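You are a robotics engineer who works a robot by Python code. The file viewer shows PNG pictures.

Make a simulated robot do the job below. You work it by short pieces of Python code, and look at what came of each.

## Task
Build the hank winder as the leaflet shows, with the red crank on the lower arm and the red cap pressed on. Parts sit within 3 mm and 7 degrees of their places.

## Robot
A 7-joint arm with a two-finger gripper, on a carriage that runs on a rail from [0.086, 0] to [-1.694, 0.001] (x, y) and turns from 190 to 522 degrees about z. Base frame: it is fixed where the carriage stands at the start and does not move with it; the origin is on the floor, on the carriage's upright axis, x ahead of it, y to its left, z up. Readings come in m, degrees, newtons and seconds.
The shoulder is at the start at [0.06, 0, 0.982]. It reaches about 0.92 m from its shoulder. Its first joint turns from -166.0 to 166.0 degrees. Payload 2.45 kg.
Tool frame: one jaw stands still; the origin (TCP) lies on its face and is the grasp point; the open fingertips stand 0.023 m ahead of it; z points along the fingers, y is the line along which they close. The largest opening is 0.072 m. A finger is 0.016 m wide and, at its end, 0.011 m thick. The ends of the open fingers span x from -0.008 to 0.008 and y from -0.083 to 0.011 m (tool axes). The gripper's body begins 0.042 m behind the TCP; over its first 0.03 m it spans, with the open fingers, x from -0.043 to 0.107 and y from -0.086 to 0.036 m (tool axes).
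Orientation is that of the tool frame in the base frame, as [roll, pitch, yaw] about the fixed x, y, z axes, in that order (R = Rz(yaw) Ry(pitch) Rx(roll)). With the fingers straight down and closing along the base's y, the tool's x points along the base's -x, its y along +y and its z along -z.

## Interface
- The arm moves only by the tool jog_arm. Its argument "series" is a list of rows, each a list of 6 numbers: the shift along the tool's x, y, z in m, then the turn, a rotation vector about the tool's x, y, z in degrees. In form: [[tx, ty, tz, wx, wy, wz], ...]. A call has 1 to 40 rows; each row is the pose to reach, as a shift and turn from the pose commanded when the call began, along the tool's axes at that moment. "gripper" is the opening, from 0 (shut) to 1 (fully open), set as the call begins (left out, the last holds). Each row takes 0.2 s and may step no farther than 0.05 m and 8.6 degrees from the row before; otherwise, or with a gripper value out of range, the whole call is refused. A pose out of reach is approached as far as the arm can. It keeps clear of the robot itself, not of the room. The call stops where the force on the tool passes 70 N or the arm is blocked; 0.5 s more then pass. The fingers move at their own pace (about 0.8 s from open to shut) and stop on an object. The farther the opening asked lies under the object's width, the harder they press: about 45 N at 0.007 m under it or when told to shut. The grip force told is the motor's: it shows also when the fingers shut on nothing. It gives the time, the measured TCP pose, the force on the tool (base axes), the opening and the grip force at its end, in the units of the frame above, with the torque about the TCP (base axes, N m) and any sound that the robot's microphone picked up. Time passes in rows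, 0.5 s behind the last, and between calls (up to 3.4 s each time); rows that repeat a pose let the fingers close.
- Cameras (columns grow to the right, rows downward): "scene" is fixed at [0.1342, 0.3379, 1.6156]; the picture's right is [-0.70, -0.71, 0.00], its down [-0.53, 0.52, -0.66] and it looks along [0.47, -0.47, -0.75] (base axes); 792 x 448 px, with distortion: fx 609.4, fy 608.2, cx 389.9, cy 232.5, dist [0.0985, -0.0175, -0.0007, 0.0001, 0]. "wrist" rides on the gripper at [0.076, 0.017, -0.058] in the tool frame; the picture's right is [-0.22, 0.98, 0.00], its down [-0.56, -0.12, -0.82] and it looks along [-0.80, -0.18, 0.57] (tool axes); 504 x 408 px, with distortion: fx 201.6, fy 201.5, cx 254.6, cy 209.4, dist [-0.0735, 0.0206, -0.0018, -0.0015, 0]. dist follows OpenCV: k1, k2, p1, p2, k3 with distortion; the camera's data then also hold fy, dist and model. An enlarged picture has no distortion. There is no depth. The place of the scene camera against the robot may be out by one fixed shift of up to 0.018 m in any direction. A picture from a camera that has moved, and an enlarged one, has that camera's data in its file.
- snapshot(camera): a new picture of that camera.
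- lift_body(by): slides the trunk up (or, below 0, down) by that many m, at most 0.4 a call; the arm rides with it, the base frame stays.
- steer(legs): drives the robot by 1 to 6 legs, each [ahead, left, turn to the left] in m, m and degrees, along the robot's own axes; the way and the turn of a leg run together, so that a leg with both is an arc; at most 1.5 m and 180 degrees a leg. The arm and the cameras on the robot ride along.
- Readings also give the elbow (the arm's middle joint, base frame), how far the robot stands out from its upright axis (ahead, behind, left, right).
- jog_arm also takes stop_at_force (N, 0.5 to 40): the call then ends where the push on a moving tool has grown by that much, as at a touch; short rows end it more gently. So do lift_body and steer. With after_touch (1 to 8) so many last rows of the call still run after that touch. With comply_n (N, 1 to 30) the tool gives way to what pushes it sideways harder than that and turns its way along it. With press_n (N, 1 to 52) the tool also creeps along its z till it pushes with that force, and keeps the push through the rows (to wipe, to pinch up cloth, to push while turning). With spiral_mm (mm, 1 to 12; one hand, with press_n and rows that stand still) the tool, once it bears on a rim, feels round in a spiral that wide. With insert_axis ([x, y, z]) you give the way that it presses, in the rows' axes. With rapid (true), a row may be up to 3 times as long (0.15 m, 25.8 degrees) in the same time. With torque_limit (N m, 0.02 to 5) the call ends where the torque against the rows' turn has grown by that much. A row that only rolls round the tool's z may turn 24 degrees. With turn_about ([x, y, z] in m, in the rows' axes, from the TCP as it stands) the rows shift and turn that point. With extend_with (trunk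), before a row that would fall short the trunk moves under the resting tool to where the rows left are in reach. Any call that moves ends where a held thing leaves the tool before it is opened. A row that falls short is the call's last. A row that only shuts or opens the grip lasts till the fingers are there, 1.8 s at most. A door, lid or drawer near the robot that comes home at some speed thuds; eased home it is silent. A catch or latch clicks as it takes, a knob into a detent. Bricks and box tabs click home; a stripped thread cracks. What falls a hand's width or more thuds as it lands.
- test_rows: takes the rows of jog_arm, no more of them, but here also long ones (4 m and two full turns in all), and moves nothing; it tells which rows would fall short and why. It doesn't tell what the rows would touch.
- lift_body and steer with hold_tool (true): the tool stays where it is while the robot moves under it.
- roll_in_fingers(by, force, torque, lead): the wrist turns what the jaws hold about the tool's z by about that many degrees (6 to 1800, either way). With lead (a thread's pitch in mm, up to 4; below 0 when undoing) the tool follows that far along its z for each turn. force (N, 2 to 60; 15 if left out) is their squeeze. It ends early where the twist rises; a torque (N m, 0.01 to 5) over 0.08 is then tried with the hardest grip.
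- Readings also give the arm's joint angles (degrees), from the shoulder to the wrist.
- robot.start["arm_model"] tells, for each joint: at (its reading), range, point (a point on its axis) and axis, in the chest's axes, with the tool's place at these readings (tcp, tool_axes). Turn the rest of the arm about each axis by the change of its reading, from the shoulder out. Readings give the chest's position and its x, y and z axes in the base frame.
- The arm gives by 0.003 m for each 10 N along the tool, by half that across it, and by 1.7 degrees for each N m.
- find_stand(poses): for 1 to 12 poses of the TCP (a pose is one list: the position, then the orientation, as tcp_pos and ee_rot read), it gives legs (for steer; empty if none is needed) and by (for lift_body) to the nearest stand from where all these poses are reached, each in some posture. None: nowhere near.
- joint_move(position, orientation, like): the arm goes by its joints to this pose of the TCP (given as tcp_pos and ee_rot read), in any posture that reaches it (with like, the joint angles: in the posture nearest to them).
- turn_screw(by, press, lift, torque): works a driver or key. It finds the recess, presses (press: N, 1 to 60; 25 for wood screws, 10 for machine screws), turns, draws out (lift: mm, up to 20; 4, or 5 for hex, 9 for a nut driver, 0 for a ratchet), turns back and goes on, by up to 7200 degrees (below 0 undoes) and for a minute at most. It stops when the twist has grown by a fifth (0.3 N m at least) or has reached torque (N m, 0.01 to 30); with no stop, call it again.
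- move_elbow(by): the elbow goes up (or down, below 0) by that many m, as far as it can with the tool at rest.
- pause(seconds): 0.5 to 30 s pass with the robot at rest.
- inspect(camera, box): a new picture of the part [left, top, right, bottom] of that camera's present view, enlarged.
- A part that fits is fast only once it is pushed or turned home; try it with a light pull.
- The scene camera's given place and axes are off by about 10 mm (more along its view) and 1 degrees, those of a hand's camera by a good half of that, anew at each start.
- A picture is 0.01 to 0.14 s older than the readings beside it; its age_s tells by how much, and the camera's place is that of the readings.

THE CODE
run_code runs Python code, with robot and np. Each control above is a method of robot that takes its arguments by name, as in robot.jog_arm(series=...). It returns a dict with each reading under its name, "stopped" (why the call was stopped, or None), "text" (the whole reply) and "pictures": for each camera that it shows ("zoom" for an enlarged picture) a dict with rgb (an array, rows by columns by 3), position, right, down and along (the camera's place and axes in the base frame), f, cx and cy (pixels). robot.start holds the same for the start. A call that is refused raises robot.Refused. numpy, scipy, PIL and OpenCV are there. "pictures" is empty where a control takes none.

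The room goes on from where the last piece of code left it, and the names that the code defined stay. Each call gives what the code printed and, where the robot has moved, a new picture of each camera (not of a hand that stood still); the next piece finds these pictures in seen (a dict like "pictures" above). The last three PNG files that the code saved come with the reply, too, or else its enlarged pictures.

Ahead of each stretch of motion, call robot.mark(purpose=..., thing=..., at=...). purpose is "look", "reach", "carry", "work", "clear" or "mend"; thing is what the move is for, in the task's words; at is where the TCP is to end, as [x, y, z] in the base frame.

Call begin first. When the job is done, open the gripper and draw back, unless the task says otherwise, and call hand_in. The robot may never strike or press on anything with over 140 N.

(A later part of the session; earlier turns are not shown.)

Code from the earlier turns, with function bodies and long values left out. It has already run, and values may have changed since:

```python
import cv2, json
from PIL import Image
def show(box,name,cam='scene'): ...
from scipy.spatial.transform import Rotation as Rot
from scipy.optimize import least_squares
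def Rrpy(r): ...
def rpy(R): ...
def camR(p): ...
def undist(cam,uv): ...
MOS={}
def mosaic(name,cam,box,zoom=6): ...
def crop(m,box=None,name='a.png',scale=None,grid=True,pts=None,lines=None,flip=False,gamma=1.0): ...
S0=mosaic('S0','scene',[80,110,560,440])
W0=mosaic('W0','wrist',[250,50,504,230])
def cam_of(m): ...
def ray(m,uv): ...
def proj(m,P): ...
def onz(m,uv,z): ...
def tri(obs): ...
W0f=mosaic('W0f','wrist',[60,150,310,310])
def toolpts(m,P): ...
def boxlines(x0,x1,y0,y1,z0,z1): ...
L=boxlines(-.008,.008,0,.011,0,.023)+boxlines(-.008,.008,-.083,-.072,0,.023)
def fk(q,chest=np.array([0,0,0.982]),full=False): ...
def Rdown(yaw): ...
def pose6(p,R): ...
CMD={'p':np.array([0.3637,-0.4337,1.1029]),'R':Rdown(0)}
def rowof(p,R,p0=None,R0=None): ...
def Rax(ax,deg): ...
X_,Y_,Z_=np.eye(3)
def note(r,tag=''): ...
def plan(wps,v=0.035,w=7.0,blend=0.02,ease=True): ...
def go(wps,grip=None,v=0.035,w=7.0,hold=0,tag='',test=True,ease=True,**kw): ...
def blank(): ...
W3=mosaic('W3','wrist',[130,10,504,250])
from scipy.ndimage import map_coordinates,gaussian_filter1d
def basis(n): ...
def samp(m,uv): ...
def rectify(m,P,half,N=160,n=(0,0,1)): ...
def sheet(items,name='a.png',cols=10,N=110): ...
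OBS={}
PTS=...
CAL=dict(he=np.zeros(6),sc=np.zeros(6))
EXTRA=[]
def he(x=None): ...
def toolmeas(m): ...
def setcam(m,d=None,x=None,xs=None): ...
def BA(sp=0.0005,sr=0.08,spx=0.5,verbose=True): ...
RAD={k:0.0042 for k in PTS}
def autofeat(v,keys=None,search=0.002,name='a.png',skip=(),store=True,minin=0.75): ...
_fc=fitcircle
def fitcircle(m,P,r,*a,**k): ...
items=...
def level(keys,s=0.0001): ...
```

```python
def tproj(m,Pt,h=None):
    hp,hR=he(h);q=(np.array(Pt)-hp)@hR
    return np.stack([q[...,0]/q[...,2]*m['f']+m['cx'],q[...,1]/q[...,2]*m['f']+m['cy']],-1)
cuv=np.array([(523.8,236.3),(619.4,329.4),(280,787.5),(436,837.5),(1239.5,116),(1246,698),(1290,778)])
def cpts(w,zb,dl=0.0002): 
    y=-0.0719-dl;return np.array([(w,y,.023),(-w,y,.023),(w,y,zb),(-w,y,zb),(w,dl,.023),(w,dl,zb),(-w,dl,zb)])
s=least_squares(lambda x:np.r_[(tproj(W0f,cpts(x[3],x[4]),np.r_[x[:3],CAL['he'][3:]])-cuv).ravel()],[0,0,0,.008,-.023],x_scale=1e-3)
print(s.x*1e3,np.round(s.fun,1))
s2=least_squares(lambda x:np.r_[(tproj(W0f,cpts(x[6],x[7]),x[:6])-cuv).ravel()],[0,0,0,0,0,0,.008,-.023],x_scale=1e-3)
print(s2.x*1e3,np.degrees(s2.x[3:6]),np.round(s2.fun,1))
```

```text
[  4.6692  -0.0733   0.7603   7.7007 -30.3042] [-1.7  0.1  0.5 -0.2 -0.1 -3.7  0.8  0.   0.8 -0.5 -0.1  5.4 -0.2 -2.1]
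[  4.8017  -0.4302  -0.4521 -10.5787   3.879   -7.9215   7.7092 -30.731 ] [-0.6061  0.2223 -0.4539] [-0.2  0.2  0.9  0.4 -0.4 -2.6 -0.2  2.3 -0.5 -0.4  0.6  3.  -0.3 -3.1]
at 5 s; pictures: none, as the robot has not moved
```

```python
EXTRA.append(lambda P,h:((tproj(W0f,cpts(0.0077,-0.0304),h)-cuv)/3.5).ravel())
BA()
for k in sorted(RAD): print(k,PTS[k],round(RAD[k]*1e3,2))
def circ(P,r,n=(0,0,1),N=48):
    a,b,_=basis(n);t=np.linspace(0,2*np.pi,N+1);return np.array(P)+r*(np.cos(t)[:,None]*a+np.sin(t)[:,None]*b)
def around(m,P,half,name='a.png',lines=None,pts=None,size=700,**k):
    if isinstance(m,str): m=MOS[m]
    uv=proj(m,P);h=half*m['f']/((np.array(P)-cam_of(m)[0])@cam_of(m)[1][:,2])
    crop(m,[uv[0]-h,uv[1]-h,uv[0]+h,uv[1]+h],name,scale=size/(2*h),lines=None if lines is None else [proj(m,l) for l in lines],pts=None if pts is None else [proj(m,p) for p in pts],**k)
def multi(views,P,half,name='a.png',size=420,cols=3,**k):
    ims=[]
    for v in views:
        around(v,P,half,'tmp.jpg',size=size,**k);im=np.zeros((size,size,3),np.uint8);a=np.array(Image.open('tmp.jpg'))[:size,:size];im[:a.shape[0],:a.shape[1]]=a;ims.append(im)
    cols=min(cols,len(ims))
    while len(ims)%cols: ims.append(np.zeros_like(ims[0]))
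    Image.fromarray(np.vstack([np.hstack(ims[i:i+cols]) for i in range(0,len(ims),cols)])).save(name)
sp=PTS['spacer']
for v in('S0','W0','W3'):
    print(v,fitcircle(v,sp,0.015,search=0,win=0.002,arc=lambda D:D@np.array([.8,-.6,0])<0.4))
    c=cam_of(MOS[v])[0];u=c-sp;u[2]=0;u/=np.linalg.norm(u)
ZT=0.779
ls=[circ(sp,0.015),circ([sp[0],sp[1],ZT],0.015)]
multi(['S0','W0','W3'],sp+[0.015,-0.01,0],0.05,lines=ls)
pv=np.array([0.6275,0.0315,0.805])
multi(['S0','W2','W3'],pv+[0,0,0.015],0.04,name='b.png',lines=[circ(pv,0.018),circ(pv+[0,0,0.04],0.004)])
```

```text
hand-eye mm [ 4.89 -0.24  0.55] +- [0.29 0.22 0.19] deg [-0.37 -0.11 -0.42] +- [0.06 0.1  0.1 ]
scene mm [-12.1  -5.    7. ] [0.62 0.92 0.55]
S0 20 px med 0.04 d [0. 0. 0.] [0. 0. 0.] []
W0 12 px med 0.09 d [ 0.22 -0.06 -0.  ] [ 0.03 -0.02  0.03] []
W1 10 px med 0.10 d [-0.3  -0.02  0.08] [ 0.04 -0.01 -0.01] []
W2 10 px med 0.09 d [-0.31  0.19 -0.09] [-0.06  0.07 -0.05] []
W3 11 px med 0.10 d [ 0.41 -0.1  -0.  ] [-0.04 -0.01  0.05] []
low_c [0.7301 0.1068 0.788 ] 4.82
low_i [0.7137 0.049  0.7953] 4.57
low_i2 [0.7474 0.1642 0.7948] 4.59
low_o [0.7041 0.0143 0.7948] 4.56
low_o2 [0.7573 0.1989 0.7948] 4.62
rack0 [ 0.8059 -0.2552  0.7997] 4.56
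rack2 [ 0.8057 -0.1552  0.7997] 4.56
rack4 [ 0.8056 -0.0552  0.7997] 4.59
rack5 [ 0.8056 -0.0052  0.7997] 4.61
screwA [ 0.6586 -0.0405  0.7964] 3.71
screwB [ 0.5928 -0.0406  0.7964] 3.69
screwC [0.6581 0.1995 0.7964] 3.66
screwD [0.5924 0.1993 0.7964] 3.52
spacer [ 0.5188 -0.0515  0.7904] 4.42
sph [0.625  0.2394 0.7959] 5.47
up_c [0.8245 0.1523 0.8057] 4.58
up_i [0.8224 0.0923 0.8057] 4.38
up_i2 [0.8265 0.2122 0.8057] 4.46
up_o [0.8213 0.0563 0.8057] 4.37
up_o2 [0.8277 0.2482 0.8057] 4.47
S0 (array([ 0.5188, -0.0515,  0.7904]), np.float64(0.016997075734031628), 0.13269062829136466, 1.0)
W0 (array([ 0.5188, -0.0514,  0.7904]), np.float64(0.016991444383513882), 0.06924882001181515, 0.9473684210526315)
W3 (array([ 0.5188, -0.0515,  0.7904]), np.float64(0.016952256440211748), 0.18973477089759322, 0.9298245614035088)
at 5 s; pictures: a.png, b.png
```

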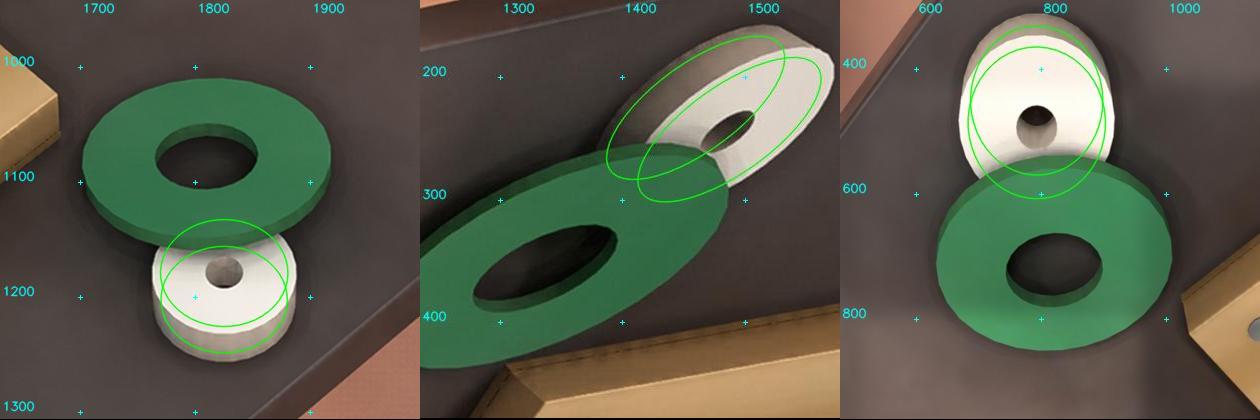

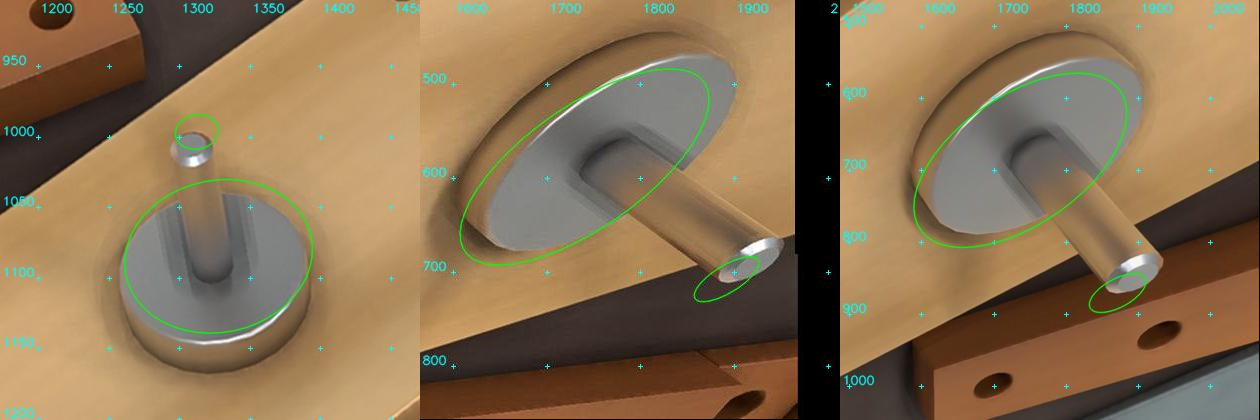

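```python
def edgefit(model,x0,views,wins=(8,4,2.5),prior=None,verbose=True,mask=None):
    x=np.array(x0,float);views=[MOS[v] if isinstance(v,str) else v for v in views]
    for wn in wins:
        data=[]
        for m in views:
            Ls=[proj(m,l) for l in model(x,m)]
            if not Ls: data.append(None);continue
            U=np.vstack(Ls);T=np.vstack([np.gradient(l,axis=0) for l in Ls]);T/=np.linalg.norm(T,axis=1)[:,None]+1e-12;Nn=T[:,::-1]*[1,-1]
            t=np.linspace(-wn-2,wn+2,int(4*(wn+2))+1)
            pr=sum(samp(m,U[:,None]+t[None,:,None]*Nn[:,None]+o*T[:,None]) for o in(-1.5,0,1.5))/3
            gr=np.linalg.norm(gaussian_filter1d(pr,1.8,axis=1,order=1,mode='nearest'),axis=-1)
            g2=gr*np.exp(-0.5*(t/(1.2*wn))**2)
            k=np.clip(g2.argmax(1),1,len(t)-2);ii=np.arange(len(U))
            for _ in range(3): k=np.clip(k+(gr[ii,k+1]>gr[ii,k])-(gr[ii,k-1]>gr[ii,k]).astype(int),1,len(t)-2)
            y0,y1,y2=gr[ii,k-1],gr[ii,k],gr[ii,k+1]
            tt=t[k]+np.clip(0.5*(y0-y2)/(y0-2*y1+y2-1e-9),-1,1)*(t[1]-t[0])
            H,W=m['rgb'].shape[:2]
            wg=np.clip(y1/5,0,1)*(U[:,0]>3)*(U[:,1]>3)*(U[:,0]<W-4)*(U[:,1]<H-4)*(pr.max(-1).min(1)>0.5)
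            if mask is not None: wg=wg*mask(m,U)
            data.append((U+tt[:,None]*Nn,Nn,wg))
        def f(x):
            o=[]
            for m,d in zip(views,data):
                if d is None: continue
                U=np.vstack([proj(m,l) for l in model(x,m)]);e=((U-d[0])*d[1]).sum(1)
                sc=max(0.7,wn/4);o.append(d[2]*np.sign(e)*sc*np.sqrt(np.log1p((e/sc)**2)))
            o.append((x-np.array(x0))/0.05)
            if prior is not None: o.append(np.atleast_1d(prior(x)))
            return np.concatenate(o)
        s=least_squares(f,x,x_scale=1e-3,max_nfev=30);x=s.x
    if verbose:
        C=np.sqrt(np.diag(np.linalg.pinv(s.jac.T@s.jac)))*1.5
        st=[]
        for m,d in zip(views,data):
            if d is None: continue
            U=np.vstack([proj(m,l) for l in model(x,m)]);e=np.abs(((U-d[0])*d[1]).sum(1))[d[2]>0.5];st.append((m['name'],len(e),round(float(np.median(e)),2) if len(e) else None))
        print('x mm',np.round(x*1e3,2),'+-',np.round(C*1e3,2),st)
    return x
def arc(m,P,r,n=(0,0,1),side=0,span=80,N=24):
    """circle; side=+1 the half facing the camera, -1 the far half, 0 whole"""
    n=np.array(n,float);n/=np.linalg.norm(n);u=cam_of(m)[0]-P;u=u-n*(u@n);u/=np.linalg.norm(u);v=np.cross(n,u)
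    t=np.linspace(0,2*np.pi,2*N,endpoint=False) if side==0 else np.radians(np.linspace(-span,span,N))+(0 if side>0 else np.pi)
    return np.array(P)+r*(np.cos(t)[:,None]*u+np.sin(t)[:,None]*v)
def sil(m,P,n,r,s0,s1,N=12):
    n=np.array(n,float);n/=np.linalg.norm(n);u=cam_of(m)[0]-P;u=u-n*(u@n);D=np.linalg.norm(u);u/=D;v=np.cross(n,u);c=r/D;sn=np.sqrt(1-c*c)
    return [P+np.linspace(s0,s1,N)[:,None]*n+r*(c*u+sg*sn*v) for sg in(1,-1)]
def showfit(model,x,views,P,half,name='a.png',size=420,cols=3,gamma=0.8):
    ims=[]
    for v in views:
        m=MOS[v] if isinstance(v,str) else v
        around(m,P,half,'tmp.bmp',size=size,lines=model(x,m),gamma=gamma,grid=False);im=np.zeros((size,size,3),np.uint8);a=np.array(Image.open('tmp.bmp'))[:size,:size];im[:a.shape[0],:a.shape[1]]=a;cv2.putText(im,m['name'],(2,12),0,.45,(0,255,255));ims.append(im)
    cols=min(cols,len(ims))
    while len(ims)%cols: ims.append(np.zeros_like(ims[0]))
    Image.fromarray(np.vstack([np.hstack(ims[i:i+cols]) for i in range(0,len(ims),cols)])).save(name)
msp=lambda x,m:[arc(m,np.array([sp[0],sp[1],x[0]]),0.017,side=1,span=60)]
ZT=edgefit(msp,[0.778],['S0','W0','W3'])[0]
def mwash(x,m):
    n=np.array([x[3],x[4],1.]);n/=np.linalg.norm(n);P=x[:3]
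    return [arc(m,P,x[5],n,-1,100),arc(m,P,x[6],n,1,80),arc(m,P-x[7]*n,x[5],n,1,60),arc(m,P-x[7]*n,x[6],n,-1,50)]
P0=tri([(S0,np.array((699,416))*2851/1100),(W0,np.array((892,237))*1.5),(W3,np.array((374,326))*2415/1100)])[0]
xw=edgefit(mwash,np.r_[P0,0.17,-0.13,0.033,0.0135,0.004],['S0','W0','W2','W3'],wins=(14,8,4,2.5))
showfit(mwash,xw,['S0','W2','W3'],xw[:3],0.045)
def mpiv(x,m):
    P=np.array([x[0],x[1],0]);return sil(m,P,Z_,x[4],x[2]+0.015,x[3]-0.003)+[arc(m,P+Z_*x[2],x[5],side=-1,span=100),arc(m,P+Z_*x[3],x[6],side=-1),arc(m,P+Z_*x[7],x[5],side=1,span=60)]
xp=edgefit(mpiv,[0.6255,0.0335,0.804,0.844,0.004,0.018,0.0028,0.796],['S0','W2','W3'],wins=(10,5,3))
showfit(mpiv,xp,['S0','W2','W3'],np.r_[xp[:2],0.82],0.035,'b.png')
```

```text
x mm [778.44] +- [0.09] [('S0', 24, 0.14), ('W0', 23, 0.09), ('W3', 24, 0.29)]
x mm [ 546.24  -71.98  789.5   226.27 -159.03   29.88   12.4     4.06] +- [0.04 0.03 0.09 2.85 2.17 0.05 0.06 0.13] [('S0', 96, 0.16), ('W0', 95, 0.1), ('W2', 96, 0.21), ('W3', 96, 0.28)]
x mm [625.53  34.45 805.51 844.53   3.97  17.89   3.79 796.18] +- [0.06 0.03 0.13 0.13 0.03 0.07 0.09 0.13] [('S0', 87, 0.2), ('W2', 92, 0.37), ('W3', 91, 0.33)]
at 5 s; pictures: a.png, b.png
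```

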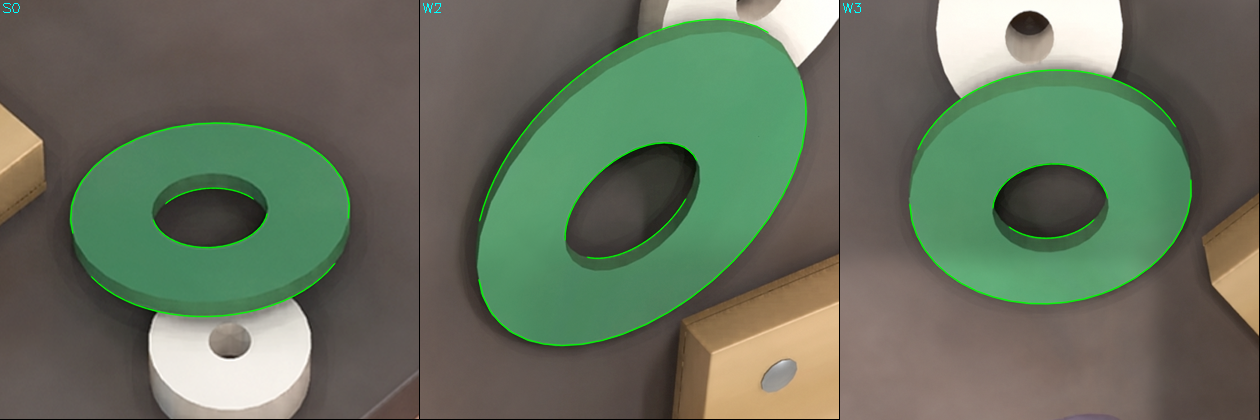

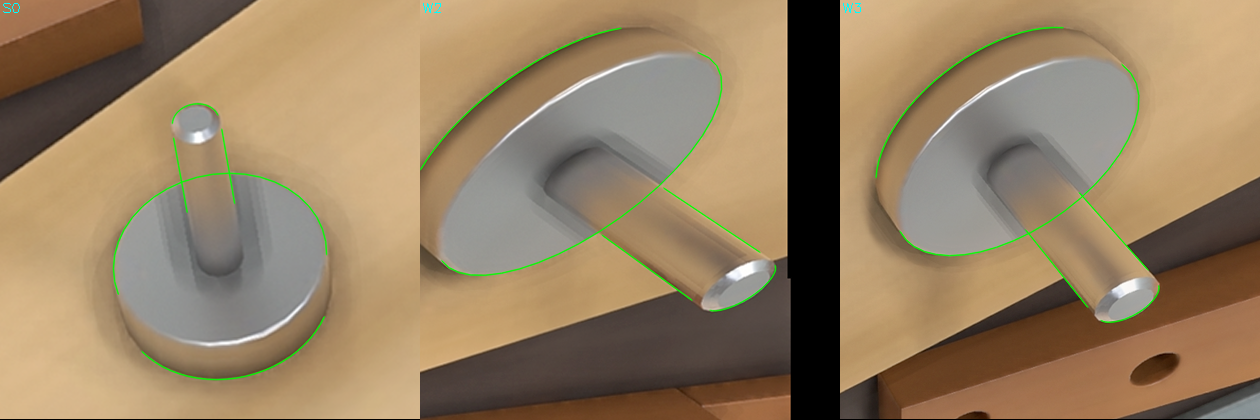

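```python
ZT=0.7784;PIV=np.array([xp[0],xp[1],0.])
Rg=Rdown(-36.8);pg=np.r_[PTS['spacer'][:2],ZT+0.025]+Rg@np.array([0.003,0.0183,0])
robot.mark(purpose='reach',thing='white spacer',at=list(pg))
r=go([(pg+[0,0,0.025],Rg)],grip=0.62,hold=1,tag='hover spacer')
def locate(name,box,keys=None,skip=(),search=0.002,zoom=6,show=True):
    m=mosaic(name,'wrist',box,zoom);setcam(m)
    return m
W4=locate('W4',[140,90,504,260])
it=autofeat('W4');sheet(it,'b.png')
crop(W4,name='a.png',lines=[proj(W4,circ(PTS['spacer'],0.017))]+[tproj(W4,l) for l in boxlines(-.008,.008,0,.011,0,.023)])
```

```text
hover spacer t 6.8 tcp [0.5293, -0.0342, 0.8276] rot [-180.0, -0.2, 143.3] meas-cmd mm [ 1.9  0.8 -0.8] deg [0.12 0.16 0.1 ] 
  F [-0.3, -0.3, 0.2] T [0.01, -0.02, -0.04] open 0.0449 grip 0.0 q [16.4, 32.9, 14.1, 129.5, -28.3, 23.1, 47.5] chest [0.0831, 0.0005, 0.9815] stopped None
  extra {"joints allow a turn about the tool's z of": [290.0, -250.0]}
W4 15 tiles (1114, 2330, 3)
at 7 s; pictures: scene, wrist, b.png, a.png
```

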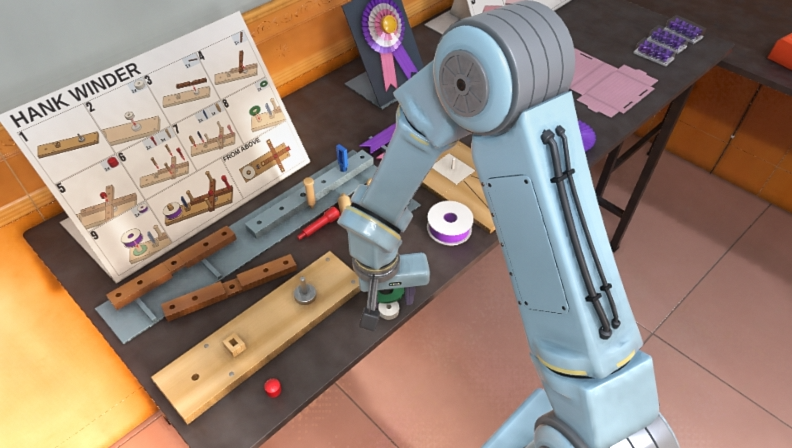

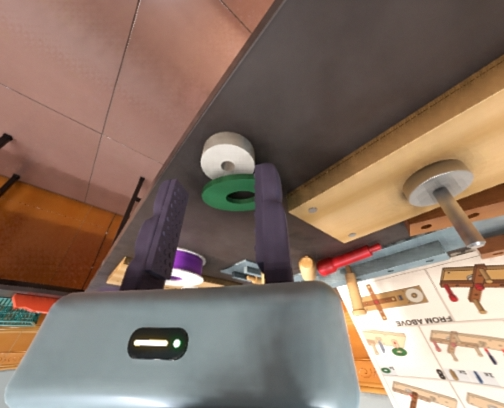

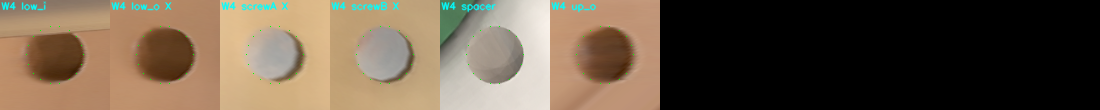

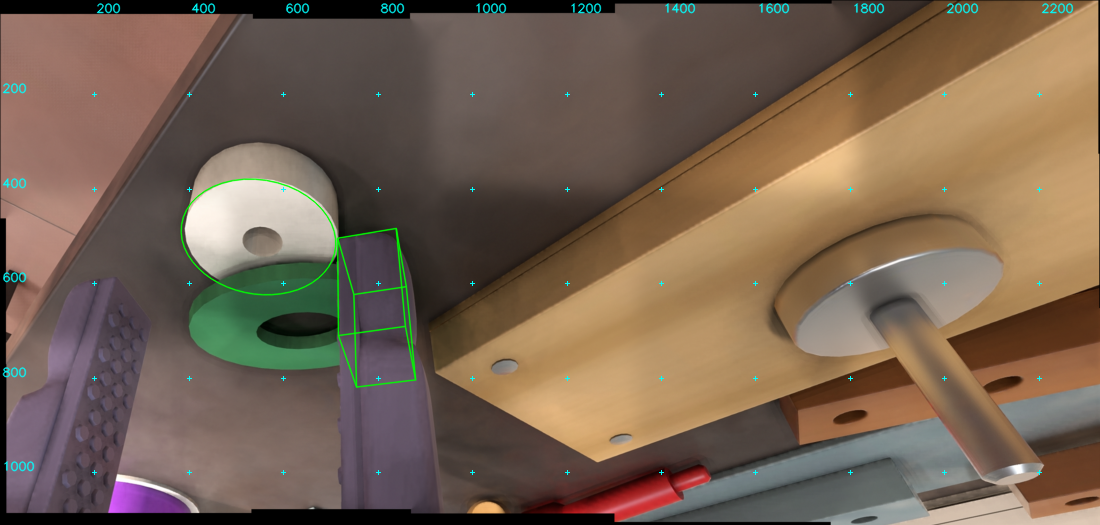

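```python
ZB=0.7964
def seg(a,b,N=16,e=0.06): 
    t=np.linspace(e,1-e,N)[:,None];return np.array(a)*(1-t)+np.array(b)*t
def rect(cx,cy,ang,hx,hy,z):
    R=Rot.from_euler('z',ang).as_matrix();return [np.array([cx,cy,z])+R@np.array([a*hx,b*hy,0]) for a,b in((-1,-1),(1,-1),(1,1),(-1,1))]
def rectedges(c,N=(10,30,10,30)): return [seg(c[i],c[(i+1)%4],N[i]) for i in range(4)]
s=2851/1100
for uv in((568,326),(649,395),(246,707),(165,612)): print(onz(S0,np.array(uv)*s,ZB))
for uv in((375,264),(401,282),(668,103),(650,92)): print(onz(S0,np.array(uv)*s,0.7997))
def boxsil(m,c,h):
    """outline edges of an upright box seen from above: far top edges and near bottom edges, plus near top edges"""
    cp=cam_of(m)[0];ctr=np.mean(c,0);out=[]
    for i in range(4):
        a,b=c[i],c[(i+1)%4];mid=(a+b)/2;n=mid-ctr;N=int(np.clip(np.linalg.norm(a-b)/0.008,6,36))
        out.append(seg(a,b,N))
    return out
mbase=lambda x,m:boxsil(m,rect(x[0],x[1],x[2],x[3],x[4],x[5]),0.018)
xb=edgefit(mbase,[0.6253,0.1094,0.0018,0.045,0.165,ZB],['S0','W0','W2','W3'],wins=(14,6,3))
showfit(mbase,xb,['S0','W2','W3'],np.r_[xb[:2],ZB],0.18,size=600,cols=2)
```

```text
[ 0.6695 -0.0548  0.7964]
[ 0.5804 -0.0555  0.7964]
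[0.5778 0.2812 0.7964]
[0.669  0.284  0.7964]
[0.818  0.0146 0.7997]
[0.7891 0.011  0.7997]
[ 0.7956 -0.2749  0.7997]
[ 0.8167 -0.2733  0.7997]
x mm [625.24 109.57   2.41  44.87 165.02 795.96] +- [0.09 1.57 0.45 0.04 1.57 0.11] [('S0', 83, 0.09), ('W0', 34, 0.08), ('W2', 36, 0.11), ('W3', 42, 0.08)]
at 7 s; pictures: a.png
```

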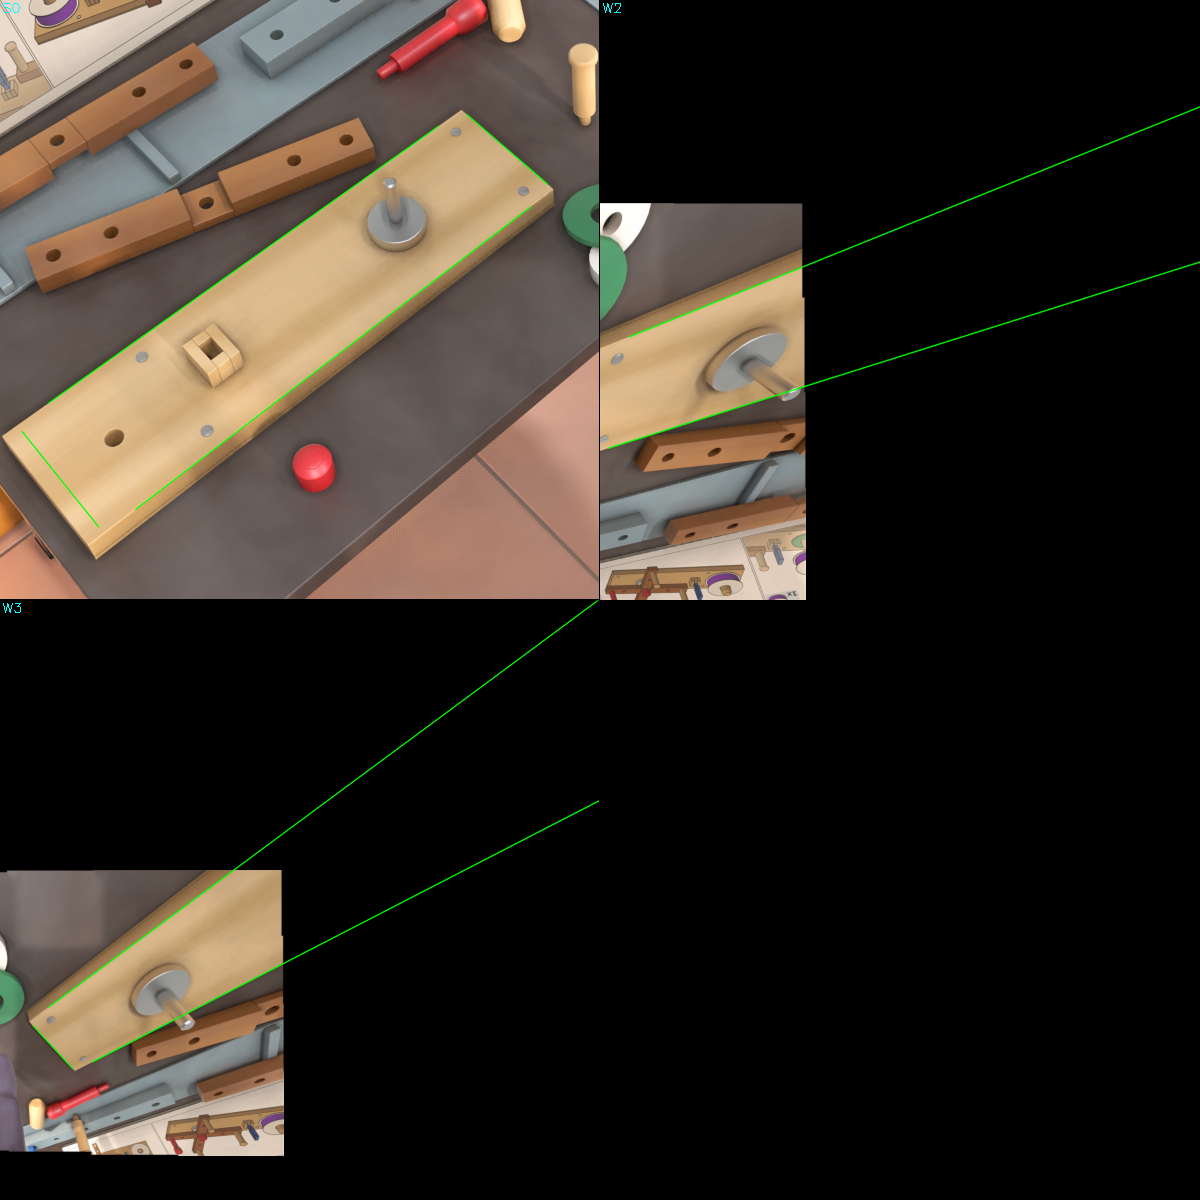

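```python
xb=edgefit(mbase,[0.6253,0.1145,0.0022,0.045,0.170,0.796],['S0','W0','W2','W3'],wins=(6,3))
ZB=xb[5];BASEC=rect(*xb)
xr=edgefit(mbase,[0.8057,-0.1302,0.001,0.013,0.143,0.7997],['S0','W0','W1','W2','W3'],wins=(10,5,3))
RACKC=rect(*xr)
for uv in((415,755),(1097,175),(800,428)): print(onz(S0,np.array(uv)*2851/1100,ZT))
medge=lambda x,m:[seg([x[0],-0.40,ZT],[x[1],0.2,ZT],60)]
e0=onz(S0,np.array((1097,172))*2851/1100,ZT)[0];e1=onz(S0,np.array((411,755))*2851/1100,ZT)[0]
xe=edgefit(medge,[e0,e1],['S0','W0','W2','W3'],wins=(10,5,3))
STATIC={}
STATIC['base']=lambda m:boxsil(m,BASEC,0)
STATIC['rack']=lambda m:boxsil(m,RACKC,0)
STATIC['pivot']=lambda m:mpiv(xp,m)
STATIC['edge']=lambda m:medge(xe,m)
for k in RAD: STATIC[k]=(lambda k:(lambda m:[arc(m,PTS[k],RAD[k],N=8)]))(k)
STATIC['spacerO']=lambda m:[arc(m,np.r_[PTS['spacer'][:2],ZT],0.017,side=1,span=70)]
STATIC['washer']=lambda m:mwash(xw,m)
def fingermask(m,extra=()):
    H,W=m['rgb'].shape[:2];M=np.ones((H,W),np.uint8);o=m['opening']
    for b in [(-.010,.010,-.001,.017,-.04,.024),(-.010,.010,-o-.018,-o+.001,-.04,.024),(-.03,.028,-.09,.04,-.06,-.040)]+list(extra):
        P=np.vstack(boxlines(*b)) if len(b)==6 else b
        hull=cv2.convexHull(np.clip(tproj(m,P),-2e4,2e4).astype(np.int32));cv2.fillConvexPoly(M,hull,0)
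    return M
def localize(m,skip=(),extra=(),wins=(12,6,3,2.5),name='a.png',sp=0.0006,sr=0.1,only=None):
    setcam(m);M=fingermask(m,extra);H,W=M.shape
    Ls=[];c,R=cam_of(m)
    for k,g in STATIC.items():
        if k in skip or (only and k not in only): continue
        for l in g(m):
            z=(l-c)@R[:,2];U=proj(m,l);ok=(z>0.03)&(U[:,0]>5)&(U[:,1]>5)&(U[:,0]<W-6)&(U[:,1]<H-6)
            ok[ok]&=M[U[ok,1].astype(int),U[ok,0].astype(int)]>0
            idx=np.where(ok)[0]
            for run in np.split(idx,np.where(np.diff(idx)>1)[0]+1):
                if len(run)>=3: Ls.append(l[run])
    def model(x,mm): setcam(mm,x);return Ls
    d=edgefit(model,m.get('d',np.zeros(6)),[m],wins=wins,prior=lambda x:np.r_[x[:3]/sp,x[3:]/np.radians(sr)])
    m['d']=d;setcam(m)
    print(m['name'],'tool',m['tp'],'vis-cmd mm',np.round((m['tp']-CMD['p'])*1e3,2),'deg',np.round(Rot.from_matrix(m['tR']@CMD['R'].T).as_rotvec(degrees=True),2))
    if name: crop(m,name=name,lines=[proj(m,l) for l in Ls],gamma=0.8)
    return m
for key in list(OBS):
    if key[0]=='W4': OBS.pop(key)
localize(W4)
print('spacer in tool',(PTS['spacer']-W4['tp'])@W4['tR']*1e3)
```

```text
x mm [625.23 114.47   2.4   44.87 169.91 795.96] +- [0.09 0.06 0.43 0.04 0.06 0.11] [('S0', 94, 0.08), ('W0', 34, 0.09), ('W2', 36, 0.12), ('W3', 41, 0.05)]
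Traceback (most recent call last):
  File "code28", line 4, in <module>
    xr=edgefit(mbase,[0.8057,-0.1302,0.001,0.013,0.143,0.7997],['S0','W0','W1','W2','W3'],wins=(10,5,3))
  File "code25", line 31, in edgefit
    s=least_squares(f,x,x_scale=1e-3,max_nfev=30);x=s.x
  File "code25", line 26, in f
    U=np.vstack([proj(m,l) for l in model(x,m)]);e=((U-d[0])*d[1]).sum(1)
                                                     ~^~~~~
ValueError: operands could not be broadcast together with shapes (84,2) (82,2)
at 7 s; pictures: none, as the robot has not moved
```

```python
def boxsil(m,c,h=0): return [seg(c[i],c[(i+1)%4],(8,36,8,36)[i]) for i in range(4)]
xr=edgefit(mbase,[0.8057,-0.1302,0.001,0.013,0.143,0.7997],['S0','W0','W1','W2','W3'],wins=(10,5,3))
RACKC=rect(*xr)
medge=lambda x,m:[seg([x[0],-0.40,ZT],[x[1],0.2,ZT],60)]
e0=onz(S0,np.array((1097,172))*2851/1100,ZT)[0];e1=onz(S0,np.array((411,755))*2851/1100,ZT)[0]
xe=edgefit(medge,[e0,e1],['S0','W0','W2','W3'],wins=(10,5,3))
STATIC={}
STATIC['base']=lambda m:boxsil(m,BASEC,0)
STATIC['rack']=lambda m:boxsil(m,RACKC,0)
STATIC['pivot']=lambda m:mpiv(xp,m)
STATIC['edge']=lambda m:medge(xe,m)
for k in RAD: STATIC[k]=(lambda k:(lambda m:[arc(m,PTS[k],RAD[k],N=8)]))(k)
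STATIC['spacerO']=lambda m:[arc(m,np.r_[PTS['spacer'][:2],ZT],0.017,side=1,span=70)]
STATIC['washer']=lambda m:mwash(xw,m)
def fingermask(m,extra=()):
    H,W=m['rgb'].shape[:2];M=np.ones((H,W),np.uint8);o=m['opening']
    for b in [(-.010,.010,-.001,.017,-.04,.024),(-.010,.010,-o-.018,-o+.001,-.04,.024),(-.03,.028,-.09,.04,-.06,-.040)]+list(extra):
        P=np.vstack(boxlines(*b)) if len(b)==6 else b
        hull=cv2.convexHull(np.clip(tproj(m,P),-2e4,2e4).astype(np.int32));cv2.fillConvexPoly(M,hull,0)
    return M
def localize(m,skip=(),extra=(),wins=(12,6,3,2.5),name='a.png',sp=0.0006,sr=0.1,only=None):
    setcam(m);M=fingermask(m,extra);H,W=M.shape
    Ls=[];c,R=cam_of(m)
    for k,g in STATIC.items():
        if k in skip or (only and k not in only): continue
        for l in g(m):
            z=(l-c)@R[:,2];U=proj(m,l);ok=(z>0.03)&(U[:,0]>5)&(U[:,1]>5)&(U[:,0]<W-6)&(U[:,1]<H-6)
            ok[ok]&=M[U[ok,1].astype(int),U[ok,0].astype(int)]>0
            idx=np.where(ok)[0]
            for run in np.split(idx,np.where(np.diff(idx)>1)[0]+1):
                if len(run)>=3: Ls.append(l[run])
    def model(x,mm): setcam(mm,x);return Ls
    d=edgefit(model,m.get('d',np.zeros(6)),[m],wins=wins,prior=lambda x:np.r_[x[:3]/sp,x[3:]/np.radians(sr)])
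    m['d']=d;setcam(m)
    print(m['name'],'tool',m['tp'],'vis-cmd mm',np.round((m['tp']-CMD['p'])*1e3,2),'deg',np.round(Rot.from_matrix(m['tR']@CMD['R'].T).as_rotvec(degrees=True),2))
    if name: crop(m,name=name,lines=[proj(m,l) for l in Ls],gamma=0.8)
    return m
for key in list(OBS):
    if key[0]=='W4': OBS.pop(key)
localize(W4)
print('spacer in tool',(PTS['spacer']-W4['tp'])@W4['tR']*1e3)
```

```text
x mm [ 805.92 -127.68    5.03   15.77  142.42  799.73] +- [0.14 0.08 0.79 0.06 0.08 0.1 ] [('S0', 83, 0.31), ('W0', 85, 0.54), ('W1', 84, 0.27), ('W2', 76, 0.36), ('W3', 65, 0.4)]
x mm [492.26 491.19] +- [0.08 0.11] [('S0', 60, 0.11), ('W0', 38, 0.18), ('W2', 18, 0.13), ('W3', 28, 0.44)]
x mm [-0.7  -0.14  0.67 -0.05  0.41  1.16] +- [0.03 0.04 0.04 0.47 0.3  0.35] [('W4', 328, 0.31)]
W4 tool [ 0.528  -0.0339  0.8287] vis-cmd mm [0.59 1.16 0.25] deg [0.09 0.19 0.12]
spacer in tool [ -3.3189 -19.5608  38.3057]
at 7 s; pictures: a.png
```

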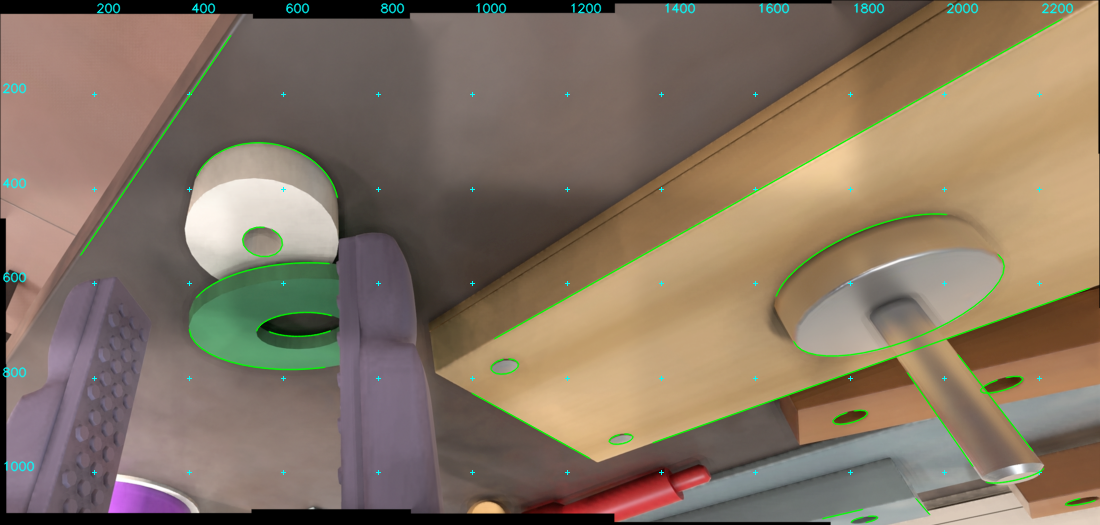

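```python
STATIC.pop('rack')
OFF=W4['tp']-CMD['p']
pg=np.r_[PTS['spacer'][:2],ZT+0.025]+Rg@np.array([0.003,0.018,0])
r=go([(pg-OFF,Rg)],tag='down',stop_at_force=8)
if r['stopped'] is None:
    r=go([(CMD['p']-Rg[:,1]*0.0006,Rg)],grip=0.41,hold=2,tag='grip')
W5=locate('W5',[170,130,330,260])
crop(W5,name='a.png')
```

```text
down t 8.3 tcp [0.5265, -0.0365, 0.8028] rot [-179.9, -0.3, 143.3] meas-cmd mm [-0.1 -0.1 -0.3] deg [0.1 0.3 0.1] 
  F [0.1, -0.3, -0.1] T [0.0, 0.01, 0.04] open 0.0449 grip 0.0 q [14.5, 36.1, 11.1, 129.8, -28.7, 18.6, 49.8] chest [0.083, 0.0004, 0.9815] stopped None
  extra {"joints allow a turn about the tool's z of": [290.0, -250.0]}
grip t 9.7 tcp [0.5266, -0.0366, 0.8028] rot [-179.9, -0.3, 143.3] meas-cmd mm [ 0.3  0.3 -0.3] deg [0.1 0.3 0.1] 
  F [-0.9, -0.5, -0.1] T [0.01, -0.01, 0.01] open 0.031 grip 11.6 q [14.5, 36.1, 11.1, 129.8, -28.7, 18.6, 49.7] chest [0.0831, 0.0004, 0.9814] stopped None
  extra {'mean force': [0.08, -0.04, 0.07], "joints allow a turn about the tool's z of": [290.0, -260.0]}
W5 9 tiles (795, 980, 3)
at 10 s; pictures: scene, wrist, a.png
```

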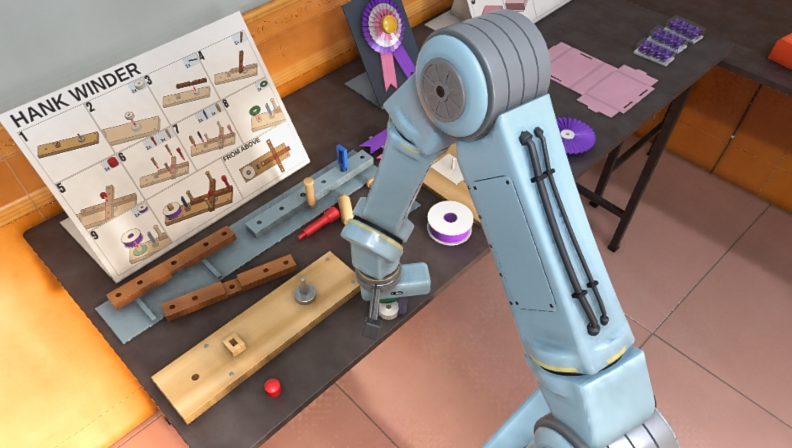

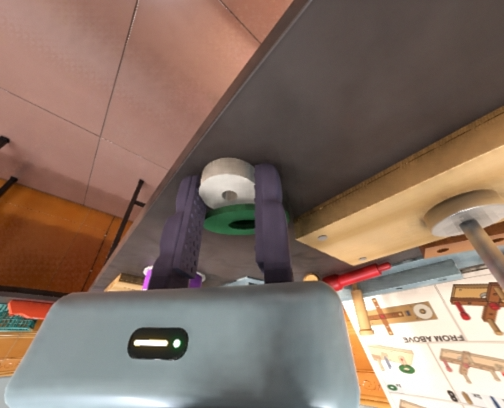

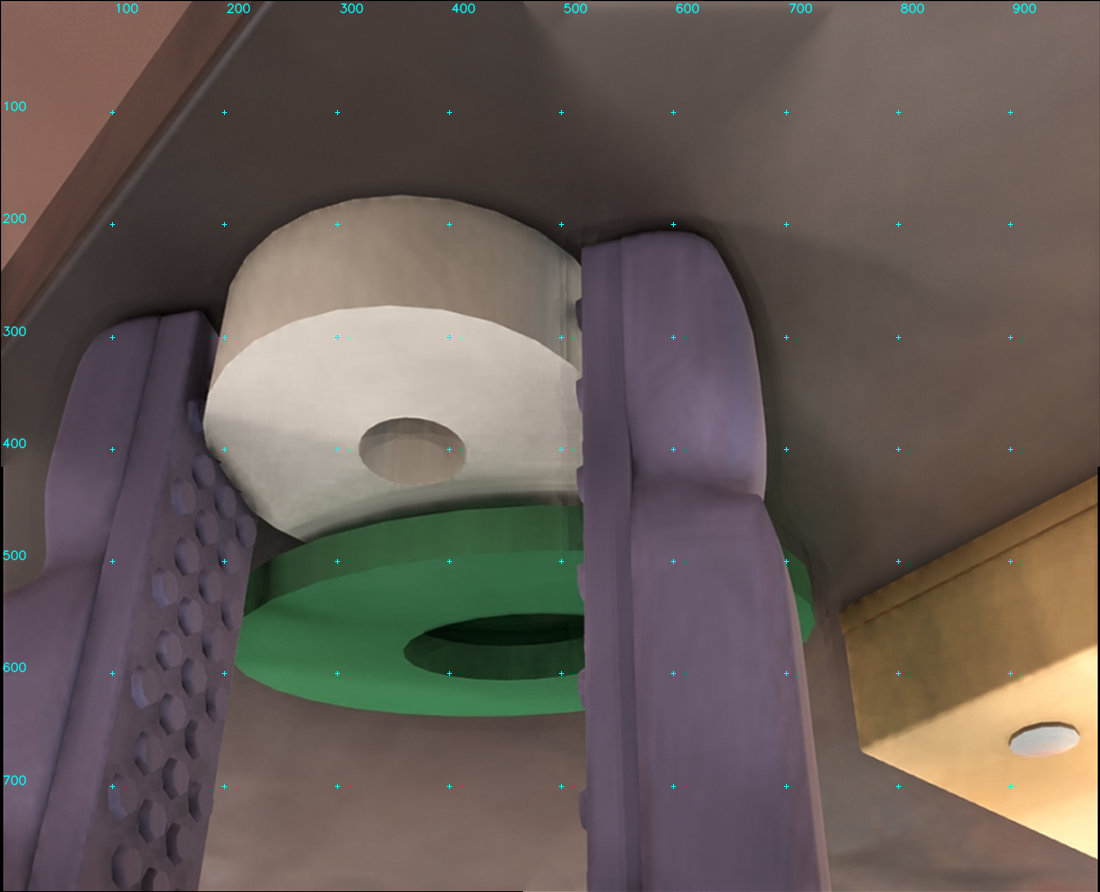

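```python
def tcam(m):
    """the same picture with the camera placed in the tool frame"""
    t=dict(m);hp,hR=he();t['cpos'],t['cR']=hp,hR;return t
def msph(x,m):
    n=np.array([x[3],x[4],-1.]);n/=np.linalg.norm(n);P=x[:3]
    return [arc(m,P,0.00442,n,N=12),arc(m,P,0.01698,n,1,55),arc(m,P-0.012*n,0.01698,n,1,55)]
xs=edgefit(msph,[-0.003,-0.016,0.0125,0,0],[tcam(W5)],wins=(14,6,3))
Rp=Rdown(-70)
ph=np.r_[PIV[:2],0.846+0.005+0.012]-Rp@xs[:3]
robot.mark(purpose='carry',thing='white spacer',at=list(ph))
p0=CMD['p'].copy()
r=go([(p0+Rg[:,0]*0.022+[0,0,0.013],Rg,0.006),(p0+Rg[:,0]*0.020+[0,0,0.045],Rg,0.02),(np.r_[0.545,-0.005,ph[2]+0.006],Rdown(-48),0.03),(ph-OFF,Rp,0.025)],hold=1,tag='hover pivot')
for k in('spacer','spacerO','washer'): STATIC.pop(k)
W6=locate('W6',[170,60,504,260])
localize(W6,extra=[(-0.022,0.016,-0.035,0.003,0.012,0.026)])
xs2=edgefit(msph,xs,[tcam(W6)],wins=(14,6,3))
```

```text
x mm [ -3.   -16.55  13.56   2.76  -0.68] +- [0.18 0.09 0.21 4.2  6.11] [('W5', 67, 0.31)]
hover pivot t 12.9 tcp [0.6416, 0.0409, 0.8772] rot [-179.7, -0.3, 109.9] meas-cmd mm [ 2.1 -0.9  0.9] deg [ 0.18  0.38 -0.1 ] 
  F [-0.2, -0.3, -0.2] T [0.03, 0.01, 0.02] open 0.0308 grip 10.3 q [3.5, 36.3, 11.3, 105.7, -22.3, 45.6, 72.0] chest [0.083, 0.0005, 0.9819] stopped None
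  extra {"joints allow a turn about the tool's z of": [230.0, -270.0]}
W6 20 tiles (1304, 2150, 3)
x mm [-0.6   1.07 -0.45 -0.58 -0.25  2.41] +- [0.06 0.1  0.1  0.77 0.64 0.48] [('W6', 161, 0.44)]
W6 tool [0.641  0.0416 0.8768] vis-cmd mm [ 1.49 -0.2   0.54] deg [0.14 0.36 0.01]
x mm [ -6.59 -18.03  18.43  63.03   4.18] +- [ 0.52  0.17  0.48 13.05 15.43] [('W6', 29, 0.83)]
at 13 s; pictures: scene, wrist, a.png
```

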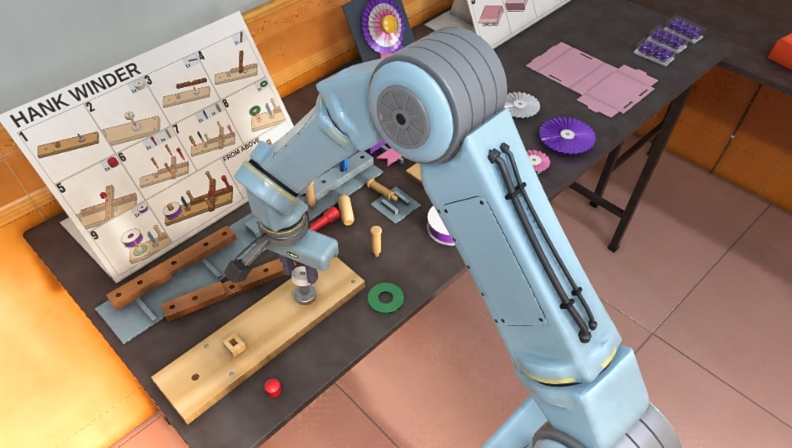

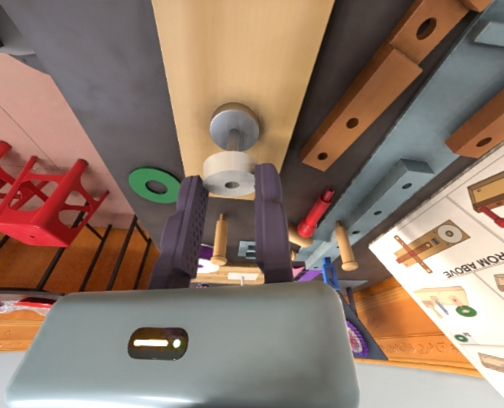

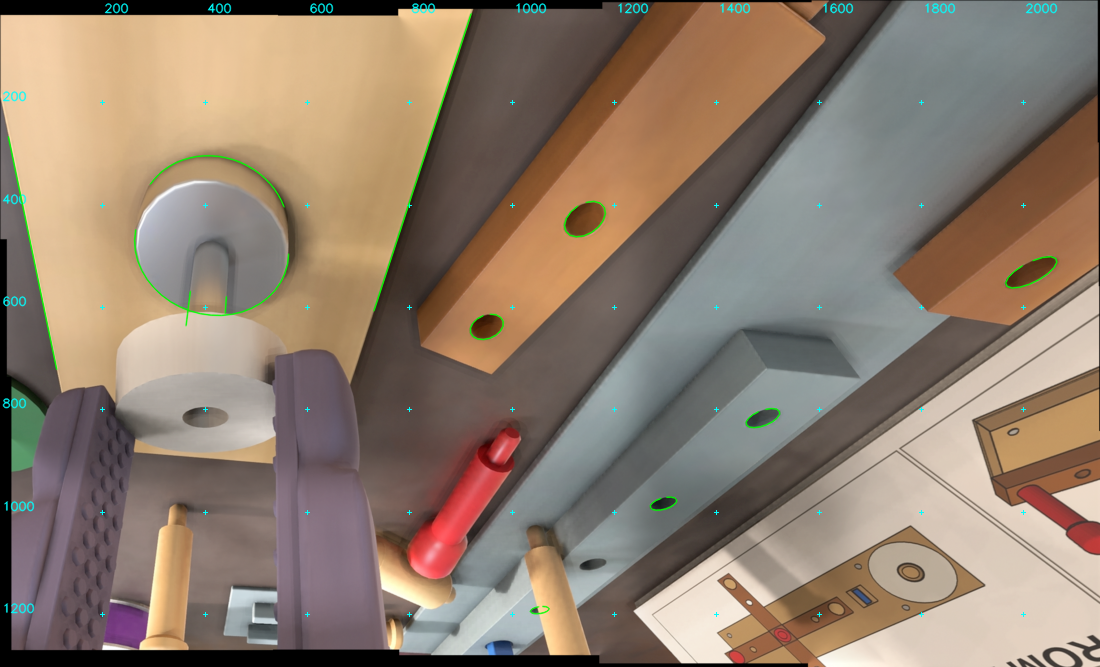

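```python
T6=tcam(W6)
best=None
for tx in(-0.1,-0.2,-0.3):
    x0=np.array([-0.003,-0.0165,0.0136,tx,0])
    x=edgefit(msph,x0,[T6],wins=(24,12,6,3))
showfit(msph,x,[T6,tcam(W5)],x[:3],0.035,size=600)
S6=mosaic('S6','scene',[240,240,372,314]);setcam(S6)
crop(S6,name='b.png')
```

```text
x mm [ -0.23 -17.74  13.05 -79.98 -41.91] +- [ 0.51  0.27  0.5  10.6  17.63] [('W6', 19, 1.66)]
x mm [   2.45  -15.21    9.32 -298.72  -90.63] +- [ 0.55  0.33  0.54  8.46 10.01] [('W6', 20, 1.08)]
x mm [  -0.92  -17.16   12.45 -281.94  -68.5 ] +- [0.55 0.2  0.49 8.55 9.23] [('W6', 22, 0.87)]
S6 1 tiles (450, 797, 3)
at 13 s; pictures: a.png, b.png
```

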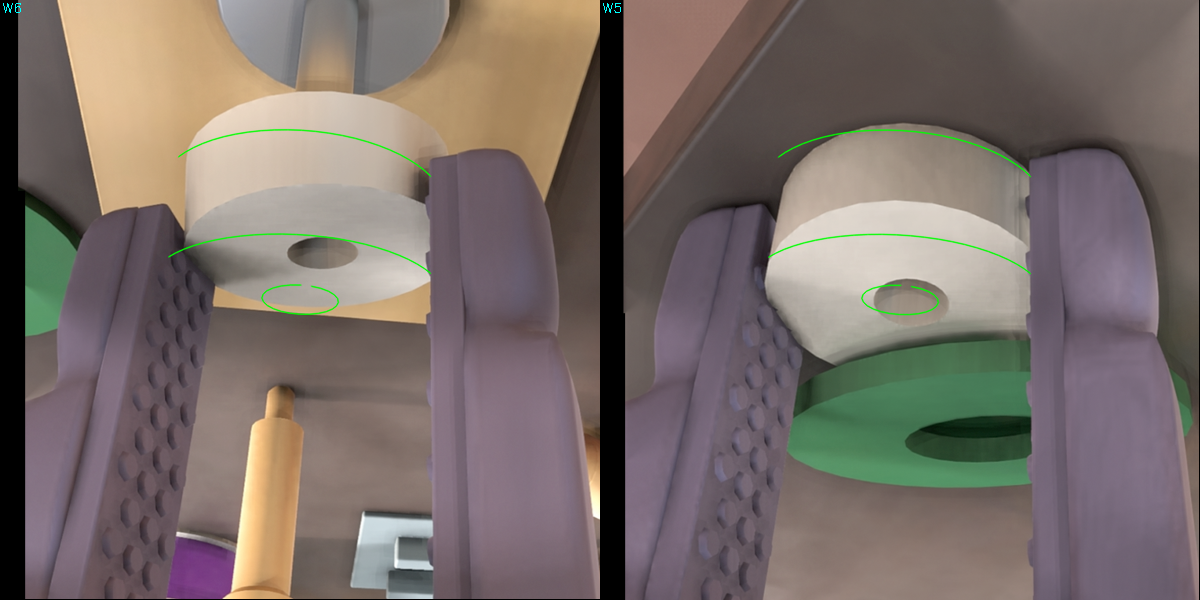

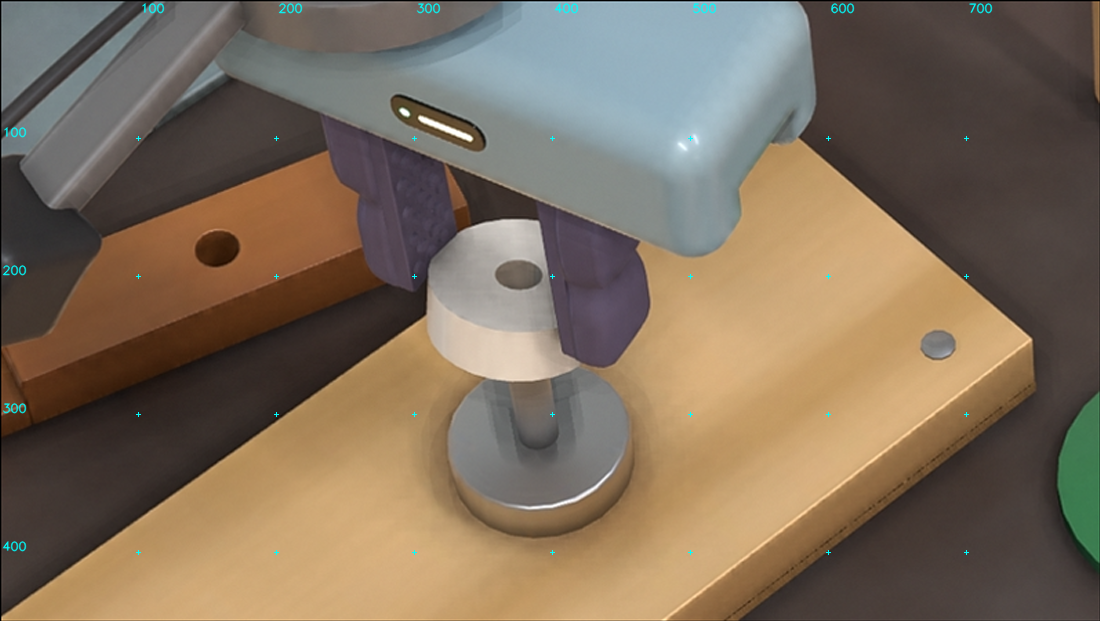

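```python
def tscene(ms,mw):
    """scene picture with its camera placed in the tool frame of wrist view mw"""
    t=dict(ms);setcam(ms);t['cpos']=(ms['cpos']-mw['tp'])@mw['tR'];t['cR']=mw['tR'].T@ms['cR'];return t
TS6=tscene(S6,W6)
P0,e=tri([(T6,np.array((205,417))*2150/1100),(TS6,np.array((518,274))*797/1100)]);print(P0,e)
def msph2(x,m):
    n=np.array([x[3],x[4],-1.]);n/=np.linalg.norm(n);P=x[:3]
    return [arc(m,P,0.00442,n,N=12),arc(m,P,0.01698,n,1,55),arc(m,P,0.01698,n,-1,40),arc(m,P-0.012*n,0.01698,n,1,55)]
xs2=edgefit(msph2,np.r_[P0,-0.22,0],[T6,TS6],wins=(12,6,3))
showfit(msph2,xs2,[T6,TS6],xs2[:3],0.035,size=600)
```

```text
[-0.0046 -0.0162  0.0227] [np.float64(0.04), np.float64(0.04)]
x mm [  -4.78  -16.26   22.86 -284.02    1.64] +- [0.11 0.05 0.11 2.33 3.44] [('W6', 93, 0.2), ('S6', 81, 0.22)]
at 13 s; pictures: a.png
```

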